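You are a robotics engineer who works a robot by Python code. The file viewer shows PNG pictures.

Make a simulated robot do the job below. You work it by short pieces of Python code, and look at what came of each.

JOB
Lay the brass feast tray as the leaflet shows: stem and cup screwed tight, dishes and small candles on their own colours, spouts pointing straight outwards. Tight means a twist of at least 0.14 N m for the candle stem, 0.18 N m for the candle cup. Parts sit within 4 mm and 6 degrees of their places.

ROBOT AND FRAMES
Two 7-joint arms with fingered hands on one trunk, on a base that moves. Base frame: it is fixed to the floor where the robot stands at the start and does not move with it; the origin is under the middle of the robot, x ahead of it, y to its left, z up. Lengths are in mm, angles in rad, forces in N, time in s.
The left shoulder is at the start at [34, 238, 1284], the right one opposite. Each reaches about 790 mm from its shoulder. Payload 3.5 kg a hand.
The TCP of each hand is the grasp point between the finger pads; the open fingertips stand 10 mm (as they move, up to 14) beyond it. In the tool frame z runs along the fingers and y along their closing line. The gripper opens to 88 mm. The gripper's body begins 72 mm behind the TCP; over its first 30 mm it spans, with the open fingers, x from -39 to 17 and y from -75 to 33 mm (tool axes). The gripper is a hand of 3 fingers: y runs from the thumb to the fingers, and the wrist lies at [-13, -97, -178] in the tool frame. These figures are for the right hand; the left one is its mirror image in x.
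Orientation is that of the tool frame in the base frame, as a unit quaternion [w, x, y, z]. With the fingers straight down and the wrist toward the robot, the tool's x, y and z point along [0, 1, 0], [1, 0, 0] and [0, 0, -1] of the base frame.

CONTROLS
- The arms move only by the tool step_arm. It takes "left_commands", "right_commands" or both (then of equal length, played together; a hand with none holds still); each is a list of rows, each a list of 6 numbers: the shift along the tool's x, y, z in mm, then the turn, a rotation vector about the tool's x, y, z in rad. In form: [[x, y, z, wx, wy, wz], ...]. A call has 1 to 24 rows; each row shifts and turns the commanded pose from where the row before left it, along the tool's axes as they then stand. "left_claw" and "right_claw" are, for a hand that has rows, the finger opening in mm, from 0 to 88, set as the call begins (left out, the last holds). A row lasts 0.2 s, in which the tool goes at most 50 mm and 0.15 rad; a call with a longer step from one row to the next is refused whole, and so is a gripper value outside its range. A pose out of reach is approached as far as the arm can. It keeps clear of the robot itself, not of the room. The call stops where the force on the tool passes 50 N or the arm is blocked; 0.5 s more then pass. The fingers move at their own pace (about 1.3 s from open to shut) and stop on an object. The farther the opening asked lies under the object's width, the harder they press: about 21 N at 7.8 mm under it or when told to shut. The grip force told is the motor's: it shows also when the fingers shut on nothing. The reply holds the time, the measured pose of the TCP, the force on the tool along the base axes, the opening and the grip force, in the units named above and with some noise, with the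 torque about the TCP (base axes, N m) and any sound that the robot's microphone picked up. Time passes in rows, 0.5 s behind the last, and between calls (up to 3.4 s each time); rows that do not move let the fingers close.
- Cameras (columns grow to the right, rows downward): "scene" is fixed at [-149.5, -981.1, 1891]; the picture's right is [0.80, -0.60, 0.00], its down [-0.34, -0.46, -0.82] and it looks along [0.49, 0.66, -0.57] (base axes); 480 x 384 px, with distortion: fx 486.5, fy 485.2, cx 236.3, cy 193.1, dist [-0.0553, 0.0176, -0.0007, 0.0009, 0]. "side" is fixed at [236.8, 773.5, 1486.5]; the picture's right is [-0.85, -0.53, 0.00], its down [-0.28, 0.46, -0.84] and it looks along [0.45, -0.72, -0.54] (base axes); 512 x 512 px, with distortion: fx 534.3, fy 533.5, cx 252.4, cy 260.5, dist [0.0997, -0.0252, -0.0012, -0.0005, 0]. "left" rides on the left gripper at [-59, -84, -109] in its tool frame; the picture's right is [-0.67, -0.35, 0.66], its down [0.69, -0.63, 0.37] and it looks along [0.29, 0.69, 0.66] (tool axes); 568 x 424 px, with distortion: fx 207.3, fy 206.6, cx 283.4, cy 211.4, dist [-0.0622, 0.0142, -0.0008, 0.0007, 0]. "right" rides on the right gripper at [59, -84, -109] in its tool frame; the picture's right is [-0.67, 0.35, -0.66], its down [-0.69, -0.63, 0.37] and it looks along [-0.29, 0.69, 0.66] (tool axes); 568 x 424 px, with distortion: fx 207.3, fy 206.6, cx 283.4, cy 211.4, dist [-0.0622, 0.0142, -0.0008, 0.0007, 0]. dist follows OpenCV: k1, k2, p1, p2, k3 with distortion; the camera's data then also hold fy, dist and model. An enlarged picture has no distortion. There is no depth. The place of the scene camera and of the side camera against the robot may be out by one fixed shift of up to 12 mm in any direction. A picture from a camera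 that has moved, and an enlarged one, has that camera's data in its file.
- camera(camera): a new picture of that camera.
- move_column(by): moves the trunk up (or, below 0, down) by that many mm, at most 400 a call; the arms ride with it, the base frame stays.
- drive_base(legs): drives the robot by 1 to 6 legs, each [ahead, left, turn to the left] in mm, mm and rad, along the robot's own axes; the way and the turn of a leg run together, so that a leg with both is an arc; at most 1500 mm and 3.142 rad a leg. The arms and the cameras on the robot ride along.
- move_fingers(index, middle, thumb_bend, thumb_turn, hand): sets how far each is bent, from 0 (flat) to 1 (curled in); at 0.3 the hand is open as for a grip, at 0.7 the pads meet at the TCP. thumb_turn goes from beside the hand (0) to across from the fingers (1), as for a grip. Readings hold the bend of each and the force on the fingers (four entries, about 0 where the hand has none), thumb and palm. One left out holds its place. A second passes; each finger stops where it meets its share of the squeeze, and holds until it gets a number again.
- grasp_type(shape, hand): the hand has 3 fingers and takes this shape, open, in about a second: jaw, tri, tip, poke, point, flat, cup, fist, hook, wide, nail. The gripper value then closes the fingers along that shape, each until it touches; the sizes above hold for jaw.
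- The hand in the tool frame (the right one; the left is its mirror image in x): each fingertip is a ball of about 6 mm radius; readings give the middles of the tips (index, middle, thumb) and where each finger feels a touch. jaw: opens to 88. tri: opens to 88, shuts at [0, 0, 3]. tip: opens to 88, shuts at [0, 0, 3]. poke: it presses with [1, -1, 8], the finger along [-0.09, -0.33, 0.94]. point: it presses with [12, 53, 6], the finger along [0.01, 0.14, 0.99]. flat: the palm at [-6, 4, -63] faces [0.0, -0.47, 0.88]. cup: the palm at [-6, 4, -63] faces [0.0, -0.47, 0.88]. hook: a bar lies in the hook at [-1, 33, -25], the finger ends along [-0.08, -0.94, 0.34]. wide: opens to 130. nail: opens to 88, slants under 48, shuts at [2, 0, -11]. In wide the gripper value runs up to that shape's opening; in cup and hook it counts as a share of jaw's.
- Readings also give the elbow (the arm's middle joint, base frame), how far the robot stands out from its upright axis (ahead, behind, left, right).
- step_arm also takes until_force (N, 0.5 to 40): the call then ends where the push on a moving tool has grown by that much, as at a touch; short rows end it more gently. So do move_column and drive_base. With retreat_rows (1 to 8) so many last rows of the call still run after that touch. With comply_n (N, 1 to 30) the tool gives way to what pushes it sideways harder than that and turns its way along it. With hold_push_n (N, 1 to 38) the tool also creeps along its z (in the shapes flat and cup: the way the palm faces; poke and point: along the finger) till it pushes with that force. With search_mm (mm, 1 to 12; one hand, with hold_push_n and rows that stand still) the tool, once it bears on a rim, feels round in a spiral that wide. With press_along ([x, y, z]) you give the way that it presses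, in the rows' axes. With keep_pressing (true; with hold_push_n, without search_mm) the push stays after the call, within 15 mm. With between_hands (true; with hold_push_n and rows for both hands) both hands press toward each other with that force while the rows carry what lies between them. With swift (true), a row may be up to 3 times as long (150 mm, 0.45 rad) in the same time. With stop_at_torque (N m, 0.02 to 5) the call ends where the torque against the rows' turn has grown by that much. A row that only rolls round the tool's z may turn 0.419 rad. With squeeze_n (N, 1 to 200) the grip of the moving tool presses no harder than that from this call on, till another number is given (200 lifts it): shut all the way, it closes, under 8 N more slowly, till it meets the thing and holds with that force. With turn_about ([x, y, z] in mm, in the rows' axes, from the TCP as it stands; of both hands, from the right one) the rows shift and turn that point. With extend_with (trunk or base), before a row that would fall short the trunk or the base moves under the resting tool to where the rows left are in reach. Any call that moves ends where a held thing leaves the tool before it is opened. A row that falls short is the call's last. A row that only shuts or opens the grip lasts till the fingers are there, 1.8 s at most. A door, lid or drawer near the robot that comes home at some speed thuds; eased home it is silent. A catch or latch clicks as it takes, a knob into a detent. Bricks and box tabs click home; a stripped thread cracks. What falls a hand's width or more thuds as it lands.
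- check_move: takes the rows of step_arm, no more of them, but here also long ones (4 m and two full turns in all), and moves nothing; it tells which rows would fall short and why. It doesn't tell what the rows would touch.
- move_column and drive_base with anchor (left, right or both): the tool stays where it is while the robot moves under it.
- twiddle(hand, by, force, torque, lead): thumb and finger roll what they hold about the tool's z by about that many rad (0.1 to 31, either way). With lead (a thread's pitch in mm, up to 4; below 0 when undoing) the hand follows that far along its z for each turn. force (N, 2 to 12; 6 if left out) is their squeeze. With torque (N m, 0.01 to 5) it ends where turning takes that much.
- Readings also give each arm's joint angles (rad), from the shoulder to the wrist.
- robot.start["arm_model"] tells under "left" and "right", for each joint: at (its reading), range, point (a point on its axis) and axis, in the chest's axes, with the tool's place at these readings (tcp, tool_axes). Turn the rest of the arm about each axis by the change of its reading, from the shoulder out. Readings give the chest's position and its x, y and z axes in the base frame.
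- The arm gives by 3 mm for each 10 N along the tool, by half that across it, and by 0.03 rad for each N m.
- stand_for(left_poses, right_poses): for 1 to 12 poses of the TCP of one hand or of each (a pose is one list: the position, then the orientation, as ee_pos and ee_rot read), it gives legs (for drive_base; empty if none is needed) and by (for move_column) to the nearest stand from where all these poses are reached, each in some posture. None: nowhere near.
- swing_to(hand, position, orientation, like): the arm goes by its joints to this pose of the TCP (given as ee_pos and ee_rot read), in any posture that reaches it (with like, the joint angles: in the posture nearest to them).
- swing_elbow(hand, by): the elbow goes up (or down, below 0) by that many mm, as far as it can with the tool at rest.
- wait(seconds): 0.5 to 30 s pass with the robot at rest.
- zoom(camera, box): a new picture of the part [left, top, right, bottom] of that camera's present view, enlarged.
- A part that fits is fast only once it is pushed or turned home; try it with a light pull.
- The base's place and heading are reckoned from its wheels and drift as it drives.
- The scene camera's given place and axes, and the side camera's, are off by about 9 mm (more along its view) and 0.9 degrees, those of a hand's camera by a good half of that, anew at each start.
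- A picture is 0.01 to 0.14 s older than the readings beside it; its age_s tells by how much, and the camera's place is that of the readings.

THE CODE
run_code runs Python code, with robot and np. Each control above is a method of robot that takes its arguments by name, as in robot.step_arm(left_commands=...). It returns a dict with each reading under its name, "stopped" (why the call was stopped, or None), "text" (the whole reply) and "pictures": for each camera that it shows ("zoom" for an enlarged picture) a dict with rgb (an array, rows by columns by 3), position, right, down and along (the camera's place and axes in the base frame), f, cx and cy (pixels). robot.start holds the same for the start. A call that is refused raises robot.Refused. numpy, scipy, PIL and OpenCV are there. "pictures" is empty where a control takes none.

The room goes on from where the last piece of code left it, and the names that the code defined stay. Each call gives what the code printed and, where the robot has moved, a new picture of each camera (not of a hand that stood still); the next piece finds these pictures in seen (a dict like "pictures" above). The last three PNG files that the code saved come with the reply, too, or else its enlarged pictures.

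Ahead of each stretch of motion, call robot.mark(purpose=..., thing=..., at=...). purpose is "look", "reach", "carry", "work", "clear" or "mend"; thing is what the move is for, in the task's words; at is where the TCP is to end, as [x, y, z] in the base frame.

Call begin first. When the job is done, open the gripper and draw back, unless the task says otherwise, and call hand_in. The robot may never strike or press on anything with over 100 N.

Request:
begin()

```text
The code runs in /workdir/runs/start0.
time_s: 0.0
left_ee_pos: [517.1, 216.9, 1163.0]
left_ee_rot: [-0.001, 0.707, 0.707, -0.001]
left_ft_force: [-0.6, 0.2, -0.6]
left_wrist_torque: [0.01, 0.02, -0.04]
left_opening: 87.9
left_gripper_force: 0.0
left_shape: jaw
left_bend: [0.3, 0.3, 0.3, 0.97]
left_finger forces: [0.0, 0.0, 0.0, 0.0, 0.0, 0.1]
left_fingertips: [[-4.9, 48.3, 2.2], [9.4, 50.4, 3.1], [0.6, -49.9, 1.5]]
left_joint angles: [0.88, -0.003, 0.286, 1.908, 1.141, -2.834, 1.171]
left_elbow: [268.8, 208.6, 1098.3]
right_ee_pos: [427.4, -187.7, 1077.9]
right_ee_rot: [-0.001, 0.708, 0.707, -0.001]
right_ft_force: [0.0, -0.2, 0.1]
right_wrist_torque: [-0.02, 0.01, 0.01]
right_opening: 87.5
right_gripper_force: 0.0
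right_shape: jaw
right_bend: [0.3, 0.3, 0.3, 0.97]
right_finger forces: [0.0, 0.0, 0.1, 0.1, 0.0, 0.1]
right_fingertips: [[5.5, 48.9, 2.1], [-9.4, 50.7, 2.2], [0.4, -50.5, 1.2]]
right_joint angles: [0.468, 0.01, -0.002, 2.257, 1.148, -2.763, 1.307]
right_elbow: [174.5, -228.7, 1017.9]
trunk travel left (down, up): [-352.0, 102.0]
robot x, y, heading: [1.1, -0.1, -0.003]
stands out: [581.0, 230.0, 307.0, 300.0]
chest position: [-18.5, 0.1, 1278.6]
chest axes: [[0.9995, 0.0, -0.0315], [0.0, 1.0, 0.0], [0.0315, 0.0, 0.9995]]
at 0 s; pictures: scene, right, left, side
```

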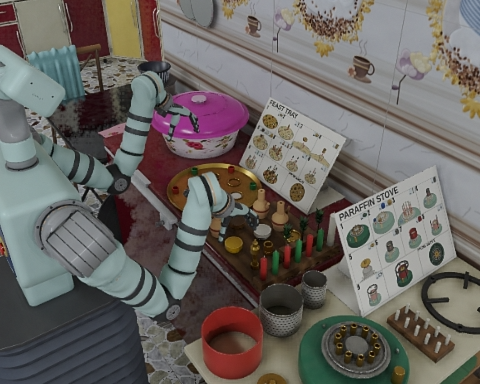

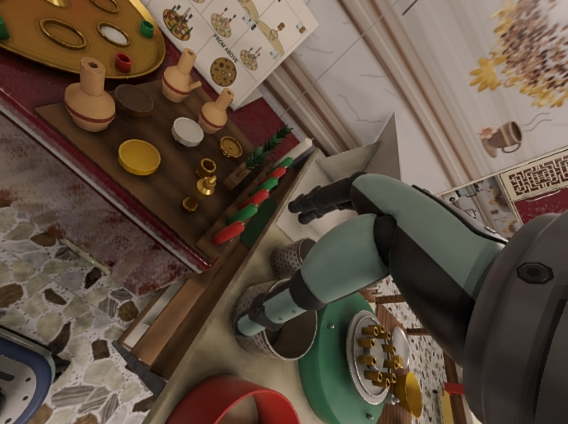

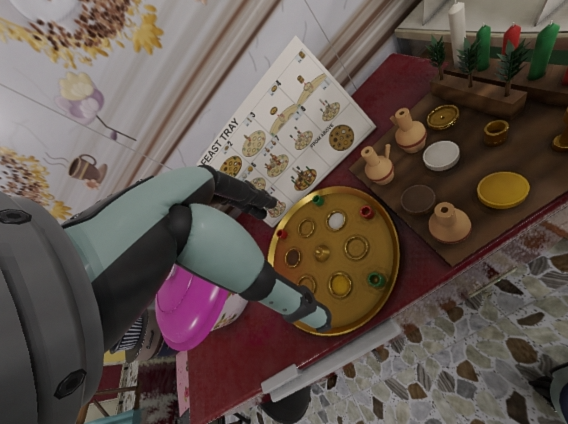

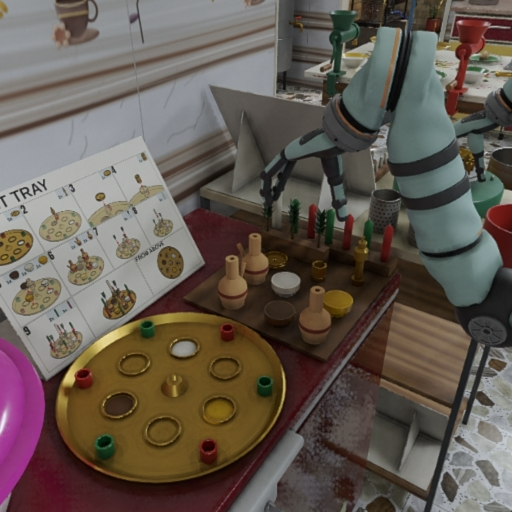

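```python
import os, json
from PIL import Image
print(os.getcwd(), os.listdir('.'))
print(robot.start.keys())
def z(cam, box, name=None):
    r = robot.zoom(camera=cam, box=box)
    p = r['pictures']['zoom']
    if name: Image.fromarray(p['rgb']).save(name+'.png')
    return p
p=z('scene',[235,95,350,215],'a'); print({k:(v if k!='rgb' else v.shape) for k,v in p.items()})
p=z('side',[0,135,210,385],'b')
p=z('left',[190,30,385,230],'c')
print({k:(v if k!='rgb' else v.shape) for k,v in robot.start['pictures']['left'].items()})
```

```text
/workdir/runs/start0 ['now.json', '.link', '.new', '.mark', '.shown', 'printed.txt', 'pics']
dict_keys(['stopped', 'text', 'time_s', 'left_ee_pos', 'left_ee_rot', 'left_ft_force', 'left_wrist_torque', 'left_opening', 'left_gripper_force', 'left_shape', 'left_bend', 'left_finger forces', 'left_fingertips', 'left_joint angles', 'left_elbow', 'right_ee_pos', 'right_ee_rot', 'right_ft_force', 'right_wrist_torque', 'right_opening', 'right_gripper_force', 'right_shape', 'right_bend', 'right_finger forces', 'right_fingertips', 'right_joint angles', 'right_elbow', 'trunk travel left (down, up)', 'robot x, y, heading', 'stands out', 'chest position', 'chest axes', 'pictures', 'arm_model'])
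{'position': array([-149.5, -981.1, 1891. ]), 'right': array([ 0.8028, -0.5962,  0.    ]), 'down': array([-0.3382, -0.4554, -0.8236]), 'along': array([ 0.491 ,  0.6612, -0.5672]), 'f': 1546.4, 'cx': 60.6, 'cy': 313.9, 'age_s': 0.087, 'rgb': (384, 480, 3)}
{'position': array([ 434.5,  158.8, 1271.6]), 'right': array([-0.3493, -0.6711, -0.6538]), 'down': array([-0.6301,  0.6847, -0.3662]), 'along': array([ 0.6935,  0.2841, -0.6621]), 'f': 207.3, 'cx': 283.4, 'cy': 211.4, 'fy': 206.6, 'dist': array([-0.0622,  0.0142, -0.0008,  0.0007,  0.    ]), 'model': 'radial', 'age_s': 0.04, 'rgb': (424, 568, 3)}
at 0 s; pictures: a.png, b.png, c.png
```

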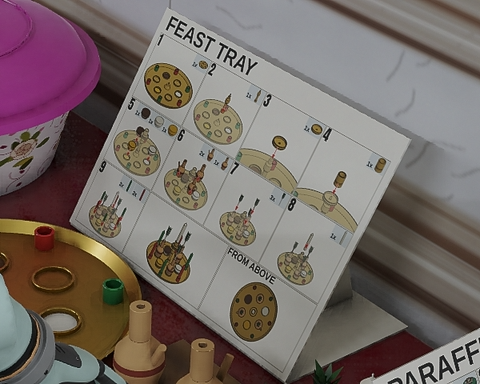

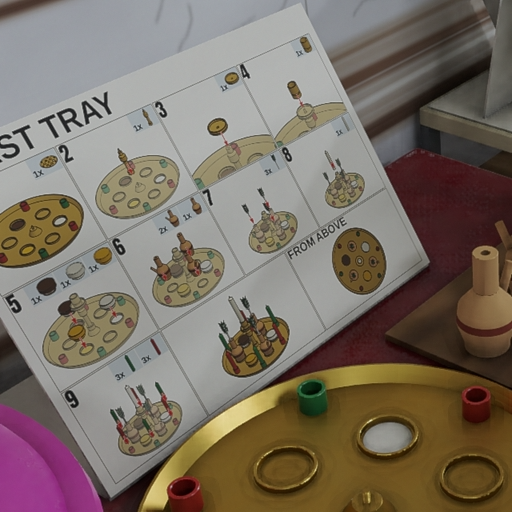

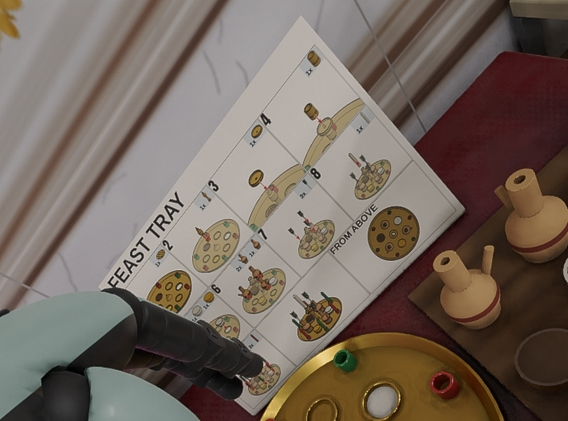

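```python
def tile(ims, name, cols=2):
    h=max(i.shape[0] for i in ims); w=max(i.shape[1] for i in ims)
    rows=(len(ims)+cols-1)//cols
    T=np.zeros((h*rows,w*cols,3),np.uint8)
    for k,i in enumerate(ims):
        T[(k//cols)*h:(k//cols)*h+i.shape[0],(k%cols)*w:(k%cols)*w+i.shape[1]]=i
    Image.fromarray(T).save(name+'.png')
ims=[z('side',b)['rgb'] for b in ([20,175,100,255],[75,140,160,225],[0,235,85,320],[50,215,135,300])]
tile(ims,'a')
ims=[z('side',b)['rgb'] for b in ([100,185,185,270],[15,295,100,380],[80,260,165,345],[130,225,205,300])]
tile(ims,'b')
ims=[z('scene',b)['rgb'] for b in ([250,100,310,150],[290,120,350,170],[240,140,300,190],[270,160,330,210])]
tile(ims,'c')
```

```text
at 0 s; pictures: a.png, b.png, c.png
```

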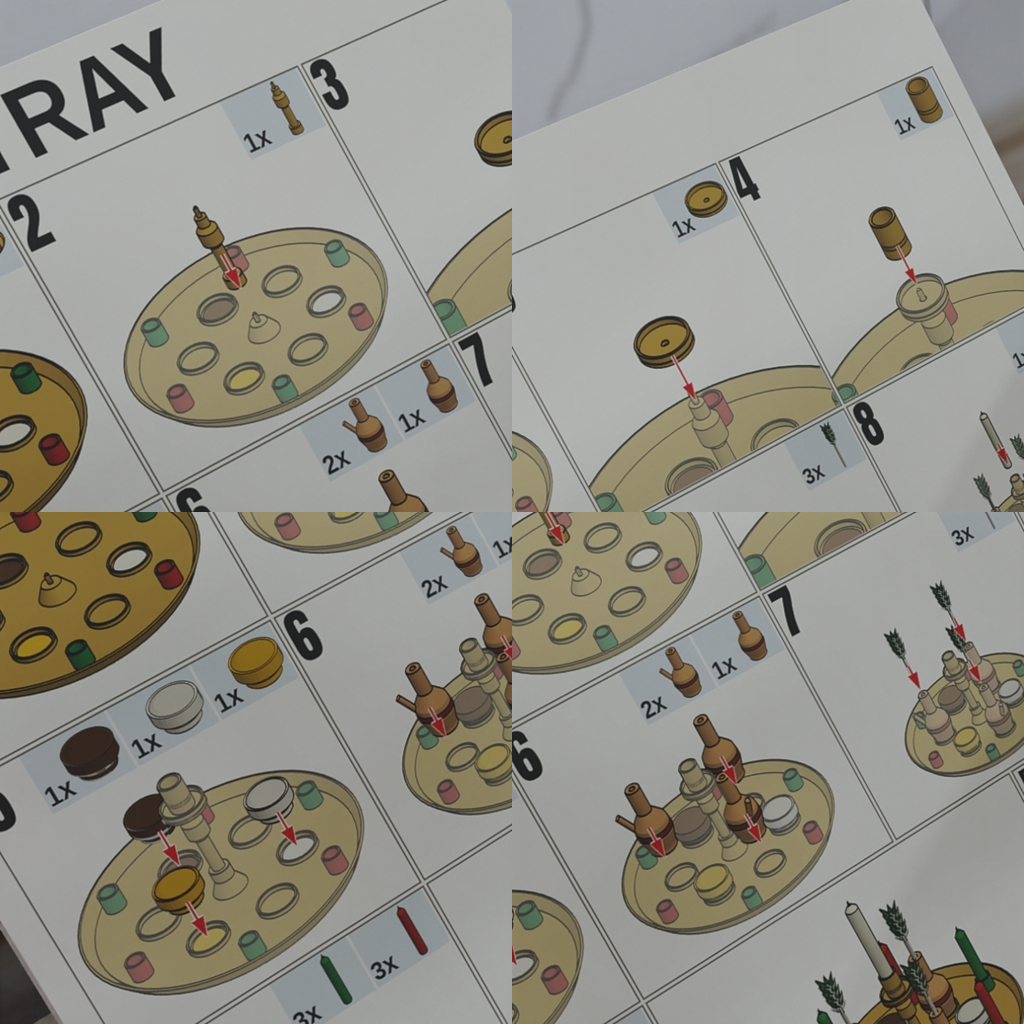

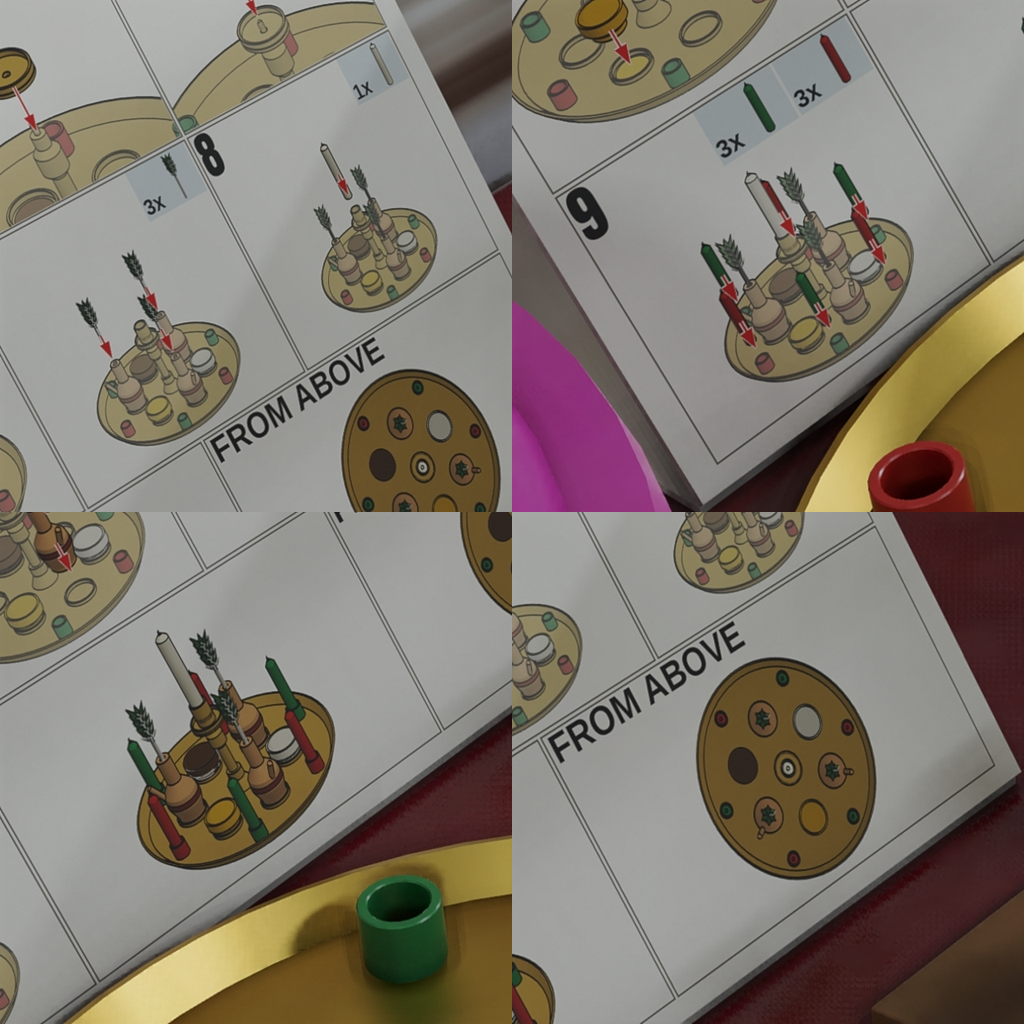

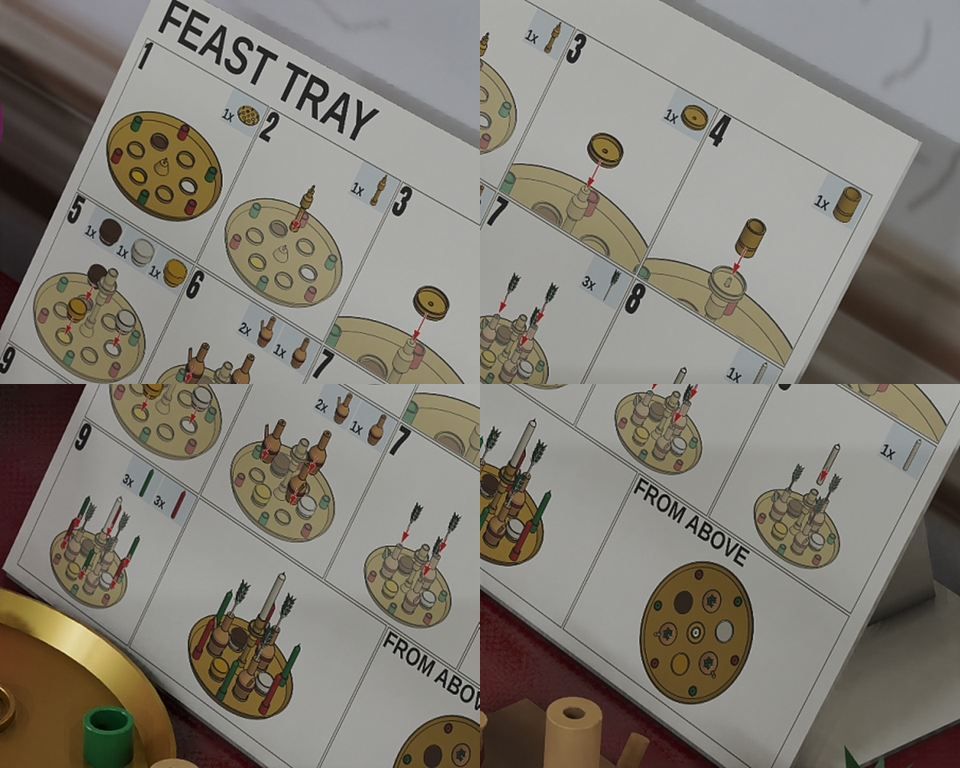

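```python
ims=[z('side',b)['rgb'] for b in ([205,220,305,320],[290,225,390,325],[255,185,405,290],[145,240,195,290])]
tile(ims,'a')
ims=[z('left',b)['rgb'] for b in ([350,90,480,200],[440,90,568,200],[410,0,568,120],[260,180,410,340])]
tile(ims,'b')
ims=[z('right',b)['rgb'] for b in ([150,120,260,220],[200,110,330,250],[50,40,170,140],[150,40,250,150])]
tile(ims,'c')
```

```text
at 0 s; pictures: a.png, b.png, c.png
```

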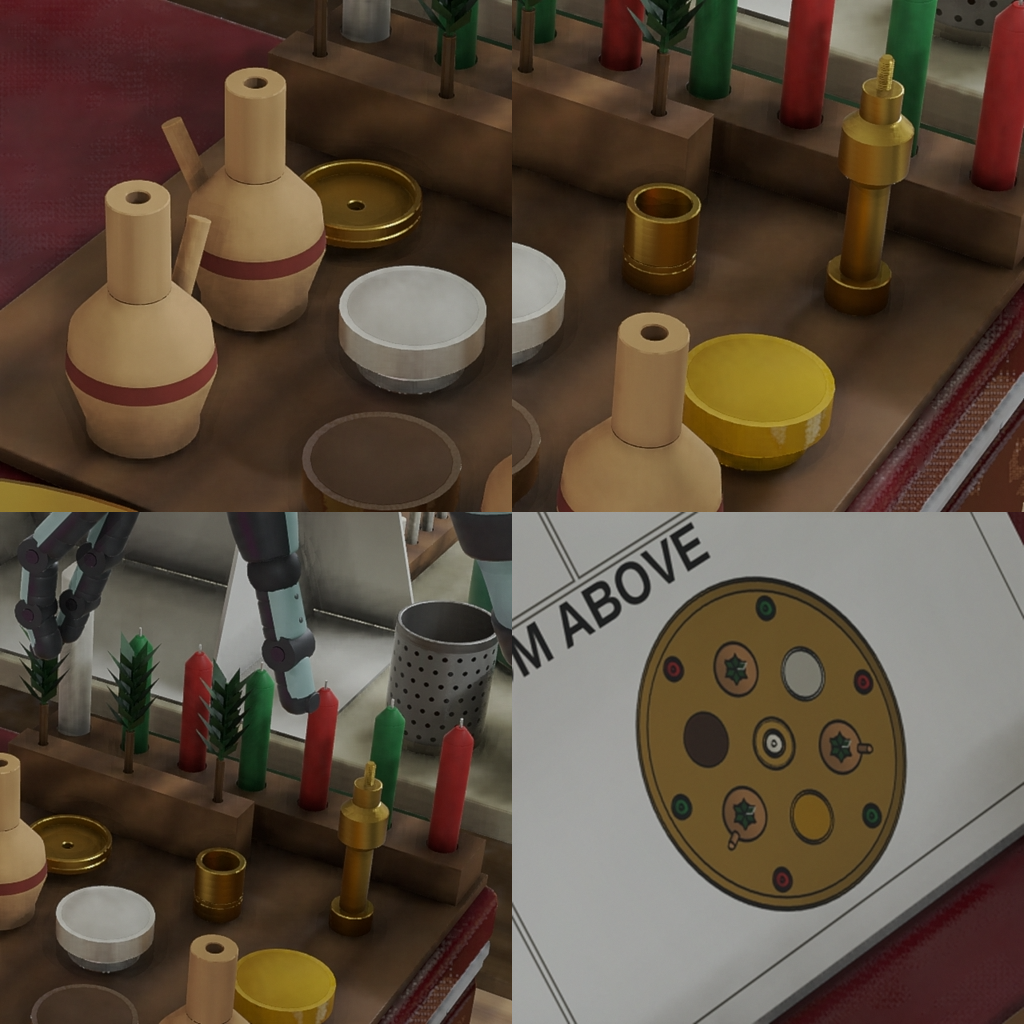

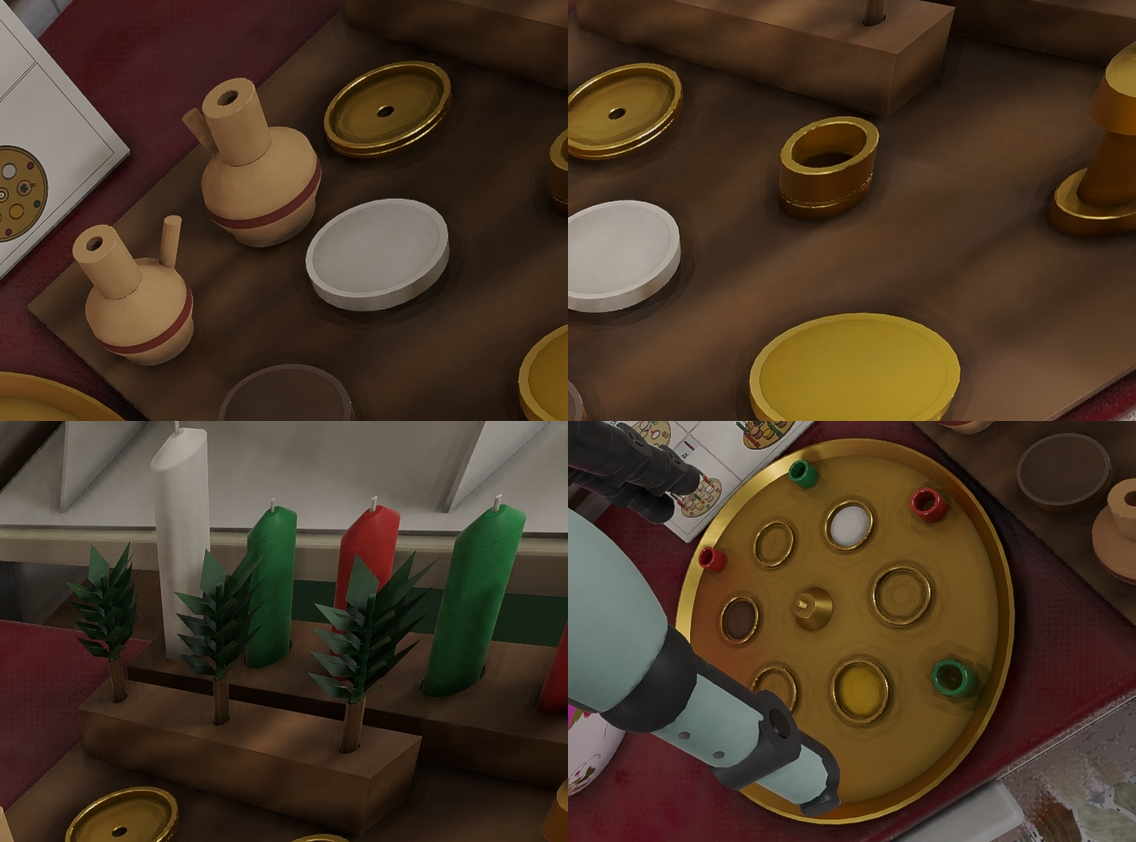

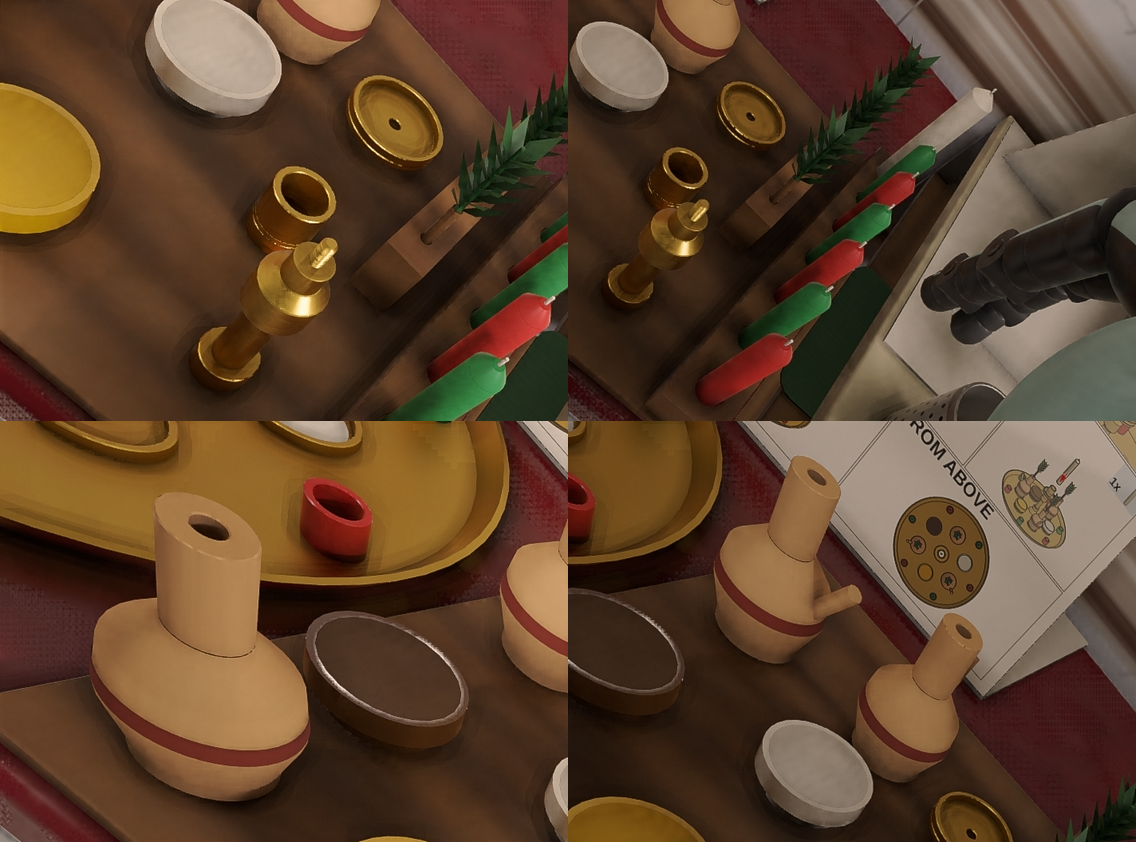

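```python
import time, cv2, pickle
t=time.time()
for b in ([200,200,286,286],[0,0,86,86],[426,426,512,512]):
    p=z('side',b); print({k:(v if k!='rgb' else v.shape) for k,v in p.items()})
for b in ([200,200,295,271],[0,0,95,71],[473,353,568,424]):
    p=z('left',b); print({k:(v if k!='rgb' else v.shape) for k,v in p.items()})
print(time.time()-t)
print(json.dumps(robot.start['arm_model'],default=lambda o:np.asarray(o).tolist()))
print(os.listdir('pics'))
```

```text
{'position': array([ 236.8,  773.5, 1486.5]), 'right': array([-0.849 , -0.5283,  0.    ]), 'down': array([-0.2842,  0.4567, -0.843 ]), 'along': array([ 0.4454, -0.7157, -0.5379]), 'f': 3178.6, 'cx': 311.7, 'cy': 359.8, 'age_s': 0.102, 'rgb': (512, 512, 3)}
{'position': array([ 236.8,  773.5, 1486.5]), 'right': array([-0.849 , -0.5283,  0.    ]), 'down': array([-0.2842,  0.4567, -0.843 ]), 'along': array([ 0.4454, -0.7157, -0.5379]), 'f': 3270.0, 'cx': 1499.6, 'cy': 1548.9, 'age_s': 0.102, 'rgb': (512, 512, 3)}
{'position': array([ 236.8,  773.5, 1486.5]), 'right': array([-0.849 , -0.5283,  0.    ]), 'down': array([-0.2842,  0.4567, -0.843 ]), 'along': array([ 0.4454, -0.7157, -0.5379]), 'f': 3257.5, 'cx': -1029.7, 'cy': -984.5, 'age_s': 0.102, 'rgb': (512, 512, 3)}
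{'position': array([ 434.5,  158.8, 1271.6]), 'right': array([-0.3493, -0.6711, -0.6538]), 'down': array([-0.6301,  0.6847, -0.3662]), 'along': array([ 0.6935,  0.2841, -0.6621]), 'f': 1206.8, 'cx': 496.8, 'cy': 67.1, 'age_s': 0.04, 'rgb': (421, 568, 3)}
{'position': array([ 434.5,  158.8, 1271.6]), 'right': array([-0.3493, -0.6711, -0.6538]), 'down': array([-0.6301,  0.6847, -0.3662]), 'along': array([ 0.6935,  0.2841, -0.6621]), 'f': 1127.9, 'cx': 1656.4, 'cy': 1235.5, 'age_s': 0.04, 'rgb': (421, 568, 3)}
{'position': array([ 434.5,  158.8, 1271.6]), 'right': array([-0.3493, -0.6711, -0.6538]), 'down': array([-0.6301,  0.6847, -0.3662]), 'along': array([ 0.6935,  0.2841, -0.6621]), 'f': 1121.5, 'cx': -1082.6, 'cy': -819.9, 'age_s': 0.04, 'rgb': (421, 568, 3)}
2.3699240684509277
{"left": {"at": [0.87895, -0.00367, 0.28676, 1.90677, 1.14197, -2.83372, 1.17129], "range": [[-1.15192, 2.96706], [-0.40143, 2.56563], [-2.56563, 2.56563], [0.03491, 2.51327], [-2.86234, 2.86234], [-2.86234, 2.86234], [-3.00197, 3.00197]], "point": [[37.1, 173.0, 1.1], [52.4, 238.3, 8.1], [118.9, 228.7, -52.3], [293.7, 208.0, -171.9], [356.3, 213.7, -99.5], [433.0, 230.6, 78.3], [467.5, 230.6, 35.5]], "axis": [[0.0007, -0.9553, -0.2955], [0.6362, -0.2276, 0.7372], [-0.7364, 0.1057, 0.6682], [-0.0407, -0.9929, 0.1122], [-0.3947, -0.0872, -0.9147], [-0.935, -0.3369, -0.1113], [-0.6276, -0.0001, 0.7786]], "slides": [false, false, false, false, false, false, false], "tcp": [535.6, 217.9, -96.2], "tool_axes": [[-0.0001, 1.0, 0.0001], [0.9995, 0.0001, 0.0327], [0.0327, 0.0001, -0.9995]]}, "right": {"at": [0.46845, 0.01082, -0.00175, 2.25706, 1.1486, -2.76233, 1.3076], "range": [[-1.15192, 2.96706], [-0.40143, 2.56563], [-2.56563, 2.56563], [0.03491, 2.51327], [-2.86234, 2.86234], [-2.86234, 2.86234],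 [-3.00197, 3.00197]], "point": [[37.1, -173.0, 1.1], [46.1, -239.8, 3.2], [85.3, -238.0, -78.1], [202.7, -229.9, -255.4], [266.6, -218.6, -184.7], [347.0, -200.7, -8.7], [381.5, -200.7, -51.5]], "axis": [[-0.0007, -0.9553, 0.2955], [-0.8913, -0.1334, -0.4333], [0.4348, 0.0197, -0.9003], [0.1302, -0.9906, 0.0413], [0.4139, 0.0921, 0.9057], [0.9649, -0.2257, 0.1343], [0.6267, -0.0004, -0.7792]], "slides": [false, false, false, false, false, false, false], "tcp": [449.5, -188.1, -183.4], "tool_axes": [[0.0005, 1.0, -0.0001], [0.9995, -0.0005, 0.0316], [0.0316, -0.0001, -0.9995]]}}
['011_zoom.png', '001_scene.png', '021_zoom.png', '001_right.png', '007_zoom.json', '031_zoom.json', '024_zoom.json', '012_zoom.json', '004_zoom.png', '013_zoom.json', '033_zoom.png', '022_zoom.json', '008_zoom.png', '000_scene.png', '003_zoom.json', '017_zoom.json', '005_zoom.png', '023_zoom.png', '000_left.json', '001_right.json', '000_left.png', '015_zoom.json', '022_zoom.png', '002_zoom.json', '018_zoom.png', '000_scene.json', '012_zoom.png', '011_zoom.json', '007_zoom.png', '001_side.png', '001_side.json', '010_zoom.json', '014_zoom.json', '029_zoom.png', '034_zoom.json', '008_zoom.json', '009_zoom.png', '030_zoom.json', '027_zoom.json', '025_zoom.json', '000_right.png', '033_zoom.json', '014_zoom.png', '026_zoom.json', '027_zoom.png', '020_zoom.png', '016_zoom.json', '001_left.png', '032_zoom.json', '016_zoom.png', '001_left.json', '032_zoom.png', '023_zoom.json', '018_zoom.json', '029_zoom.json', '030_zoom.png', '020_zoom.json', '006_zoom.json', '006_zoom.png', '004_zoom.json', '021_zoom.json', '019_zoom.json', '024_zoom.png', '000_side.json', '010_zoom.png', '013_zoom.png', '025_zoom.png', '003_zoom.png', '028_zoom.png', '017_zoom.png', '009_zoom.json', '034_zoom.png', '002_zoom.png', '028_zoom.json',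 '019_zoom.png', '026_zoom.png', '005_zoom.json', '015_zoom.png', '001_scene.json', '000_right.json', '000_side.png', '031_zoom.png']
at 0 s; pictures: 032_zoom.png, 033_zoom.png, 034_zoom.png
```

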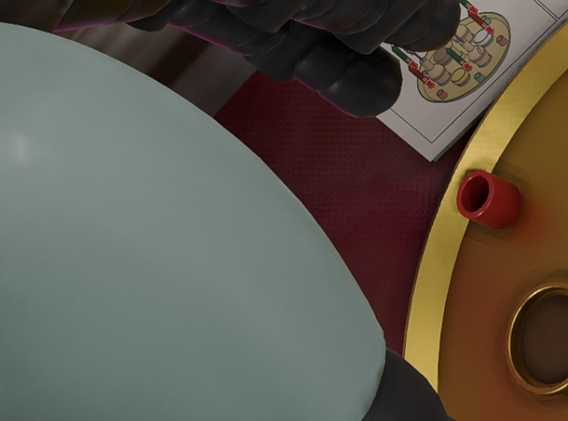

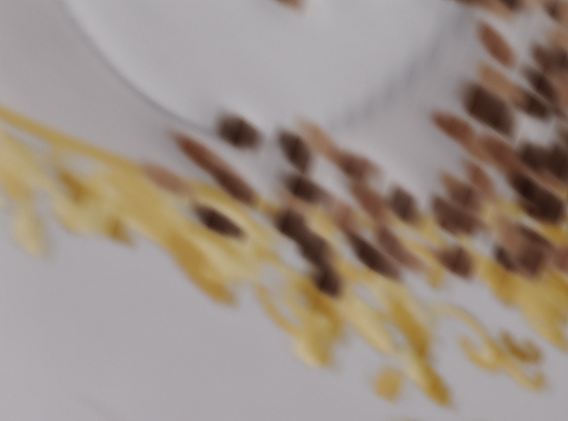

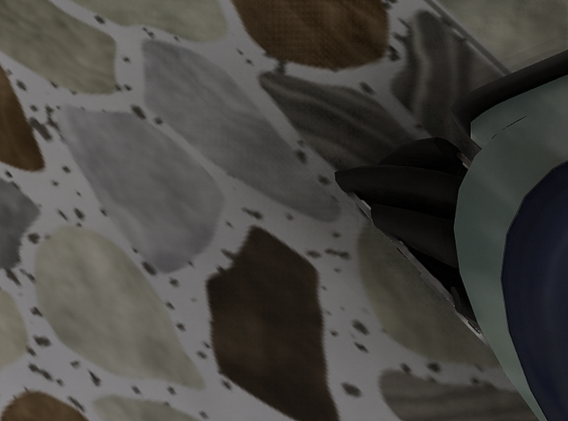

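```python
lib = r'''
import numpy as np, cv2, pickle, os, time
from PIL import Image, ImageDraw
from scipy.spatial.transform import Rotation as Rot
from scipy.optimize import least_squares
from scipy import ndimage as ndi
np.set_printoptions(precision=2, suppress=True, linewidth=160)
CAMS={'scene':(480,384,486.5,485.2,236.3,193.1,[-0.0553,0.0176,-0.0007,0.0009,0]),
      'side':(512,512,534.3,533.5,252.4,260.5,[0.0997,-0.0252,-0.0012,-0.0005,0]),
      'left':(568,424,207.3,206.6,283.4,211.4,[-0.0622,0.0142,-0.0008,0.0007,0]),
      'right':(568,424,207.3,206.6,283.4,211.4,[-0.0622,0.0142,-0.0008,0.0007,0])}
def q2R(q): return Rot.from_quat([q[1],q[2],q[3],q[0]]).as_matrix()
def R2q(R):
    q=Rot.from_matrix(R).as_quat(); return [q[3],q[0],q[1],q[2]]
def orth(R):
    U,_,Vt=np.linalg.svd(R); return U@Vt
def rv(v): return Rot.from_rotvec(v).as_matrix()
def Kd(cam):
    w,h,fx,fy,cx,cy,d=CAMS[cam]; return np.array([[fx,0,cx],[0,fy,cy],[0,0,1.]]),np.array(d,float)
def undist(cam,uv):
    K,d=Kd(cam); return cv2.undistortPointsIter(np.array(uv,float).reshape(-1,1,2),K,d,None,None,(3,50,1e-9)).reshape(-1,2)
def dist(cam,n):
    K,d=Kd(cam); n=np.array(n,float).reshape(-1,2)
    return cv2.projectPoints(np.c_[n,np.ones(len(n))],np.zeros(3),np.zeros(3),K,d)[0].reshape(-1,2)
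class View: pass
def snap(cam,box=None,s=6.0,name=None):
    W,H,fx,fy,cx,cy,d=CAMS[cam]
    if box is None: box=[0,0,W,H]
    l,t,r,b=[max(0,box[0]),max(0,box[1]),min(W,box[2]),min(H,box[3])]
    tw,th=W/s,H/s
    nx=max(1,int(np.ceil((r-l-tw)/(tw*0.86)))+1); ny=max(1,int(np.ceil((b-t-th)/(th*0.86)))+1)
    xs=np.linspace(l,max(l,r-tw),nx); ys=np.linspace(t,max(t,b-th),ny)
    tiles=[]
    for y in ys:
        for x in xs:
            x=min(x,W-tw); y=min(y,H-th)
            rr=robot.zoom(camera=cam,box=[int(round(x)),int(round(y)),min(W,int(round(x+tw))),min(H,int(round(y+th)))])
            tiles.append(rr['pictures']['zoom'])
    F=fx*s
    ex=np.array([[(-p['cx'])/p['f'],(-p['cy'])/p['f'],(p['rgb'].shape[1]-1-p['cx'])/p['f'],(p['rgb'].shape[0]-1-p['cy'])/p['f']] for p in tiles])
    x0,y0=ex[:,0].min(),ex[:,1].min(); x1,y1=ex[:,2].max(),ex[:,3].max()
    w=int((x1-x0)*F)+1; h=int((y1-y0)*F)+1
    acc=np.zeros((h,w,3),np.float32); ws=np.zeros((h,w),np.float32)
    for p in tiles:
        k=F/p['f']; M=np.array([[k,0,-k*p['cx']-x0*F],[0,k,-k*p['cy']-y0*F]])
        hh,ww=p['rgb'].shape[:2]
        wt=np.minimum(np.minimum(np.arange(hh),np.arange(hh)[::-1])[:,None],np.minimum(np.arange(ww),np.arange(ww)[::-1])[None,:]).astype(np.float32)
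        wt=np.clip(wt,0,25)+0.01
        a=cv2.warpAffine(p['rgb'],M,(w,h),flags=cv2.INTER_CUBIC,borderMode=cv2.BORDER_REPLICATE); m=cv2.warpAffine(wt,M,(w,h))
        acc+=a*m[...,None]; ws+=m
    v=View(); v.img=(acc/np.maximum(ws,1e-6)[...,None]).clip(0,255).astype(np.uint8)
    v.f=F; v.cx=-x0*F; v.cy=-y0*F; v.cam=cam
    v.C0=np.mean([p['position'] for p in tiles],0); v.R0=orth(np.mean([np.c_[p['right'],p['down'],p['along']] for p in tiles],0))
    v.dp=np.zeros(6); v.name=name; v.read={k:x for k,x in rr.items() if k not in('pictures','text')}
    if name: V[name]=v
    return v
def pose(v,cal=None,dp=None):
    c=(CAL if cal is None else cal)[v.cam]; d=v.dp if dp is None else dp
    R=v.R0@rv(c[3:]); C=v.C0+v.R0@c[:3]
    return C+d[:3], rv(d[3:])@R
def proj(v,P,cal=None,dp=None):
    C,R=pose(v,cal,dp); q=(np.asarray(P,float)-C)@R
    return np.stack([v.cx+v.f*q[...,0]/q[...,2], v.cy+v.f*q[...,1]/q[...,2]],-1)
def ray(v,uv):
    C,R=pose(v); d=R@np.array([(uv[0]-v.cx)/v.f,(uv[1]-v.cy)/v.f,1]); return C,d/np.linalg.norm(d)
def onz(v,uv,z):
    C,d=ray(v,uv); return C+d*(z-C[2])/d[2]
def tri(obs):
    A=np.zeros((3,3)); b=np.zeros(3); rs=[ray(V[n] if isinstance(n,str) else n,uv) for n,uv in obs]
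    for C,d in rs:
        M=np.eye(3)-np.outer(d,d); A+=M; b+=M@C
    P=np.linalg.solve(A,b)
    return P,np.array([np.linalg.norm(np.cross(P-C,d)) for C,d in rs])
def crop(v,box=None,size=1000,grid=100,curves=(),pts=(),gamma=0.75):
    if isinstance(v,str): v=V[v]
    if box is None: box=[0,0,v.img.shape[1],v.img.shape[0]]
    l,t,r,b=box; k=size/max(r-l,b-t)
    M=np.array([[k,0,-l*k],[0,k,-t*k]])
    src=v.img if k>0.7 else cv2.GaussianBlur(v.img,(0,0),0.4/k)
    im=cv2.warpAffine(src,M,(int((r-l)*k),int((b-t)*k)),flags=cv2.INTER_CUBIC)
    im=(255*(im/255.)**gamma).astype(np.uint8)
    if grid:
        for x in range(int(np.ceil(l/grid))*grid,int(r),grid):
            X=int(round((x-l)*k)); cv2.line(im,(X,0),(X,8),(0,255,255),1); cv2.putText(im,str(x),(X+2,18),0,0.38,(0,255,255),1,cv2.LINE_AA)
            for y in range(int(np.ceil(t/grid))*grid,int(b),grid):
                Y=int(round((y-t)*k)); cv2.drawMarker(im,(X,Y),(0,255,255),0,5,1)
        for y in range(int(np.ceil(t/grid))*grid,int(b),grid):
            Y=int(round((y-t)*k)); cv2.line(im,(0,Y),(8,Y),(0,255,255),1); cv2.putText(im,str(y),(2,Y-2),0,0.38,(0,255,255),1,cv2.LINE_AA)
    for c in curves:
        u=(proj(v,c)-[l,t])*k
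        if np.abs(u).max()<1e5: cv2.polylines(im,[(u*16).astype(np.int32)],False,(0,200,255),1,cv2.LINE_AA,4)
    for p in pts:
        p=np.array(p,float); u=((proj(v,p) if len(p)==3 else p)-[l,t])*k
        if np.abs(u).max()<1e5: cv2.circle(im,tuple(int(a) for a in (u*16)),24,(255,0,255),-1,cv2.LINE_AA,4)
    return im
def around(v,P,half,size=500,grid=50,**kw):
    if isinstance(v,str): v=V[v]
    C,R=pose(v); u=proj(v,P); h=half*v.f/((np.array(P)-C)@R[:,2])
    im=crop(v,[u[0]-h,u[1]-h,u[0]+h,u[1]+h],size,grid,**kw)
    cv2.putText(im,str(v.name),(5,im.shape[0]-6),0,0.5,(255,255,0),1,cv2.LINE_AA); return im
def tile(ims,name,cols=2):
    h=max(i.shape[0] for i in ims); w=max(i.shape[1] for i in ims); cols=min(cols,len(ims))
    rows=(len(ims)+cols-1)//cols; T=np.zeros((h*rows,w*cols,3),np.uint8)
    for k,i in enumerate(ims): T[(k//cols)*h:(k//cols)*h+i.shape[0],(k%cols)*w:(k%cols)*w+i.shape[1]]=i
    Image.fromarray(T).save(name+'.png')
def save(im,name): Image.fromarray(im).save(name+'.png')
def circ(c,r,n=72,R=None,a0=0,a1=2*np.pi):
    a=np.linspace(a0,a1,n+1); p=np.c_[r*np.cos(a),r*np.sin(a),0*a]
    return np.array(c,float)+(p if R is None else p@R.T)
'''
open('lib.py','w').write(lib); exec(lib)
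V={}; CAL={c:np.zeros(6) for c in CAMS}
t=time.time()
snap('side',[0,135,420,500],name='S0'); snap('scene',[150,90,360,300],name='C0')
snap('left',[190,0,568,345],name='L0'); snap('right',[0,0,330,280],name='R0')
print(time.time()-t, {k:v.img.shape for k,v in V.items()})
save(crop('S0',size=1400,grid=200),'a'); save(crop('L0',size=1400,grid=200),'b'); save(crop('R0',size=1400,grid=200),'c')
```

```text
80.96342134475708 {'S0': (2171, 2490, 3), 'C0': (1270, 1269, 3), 'L0': (2223, 2445, 3), 'R0': (1817, 2145, 3)}
at 0 s; pictures: a.png, b.png, c.png
```

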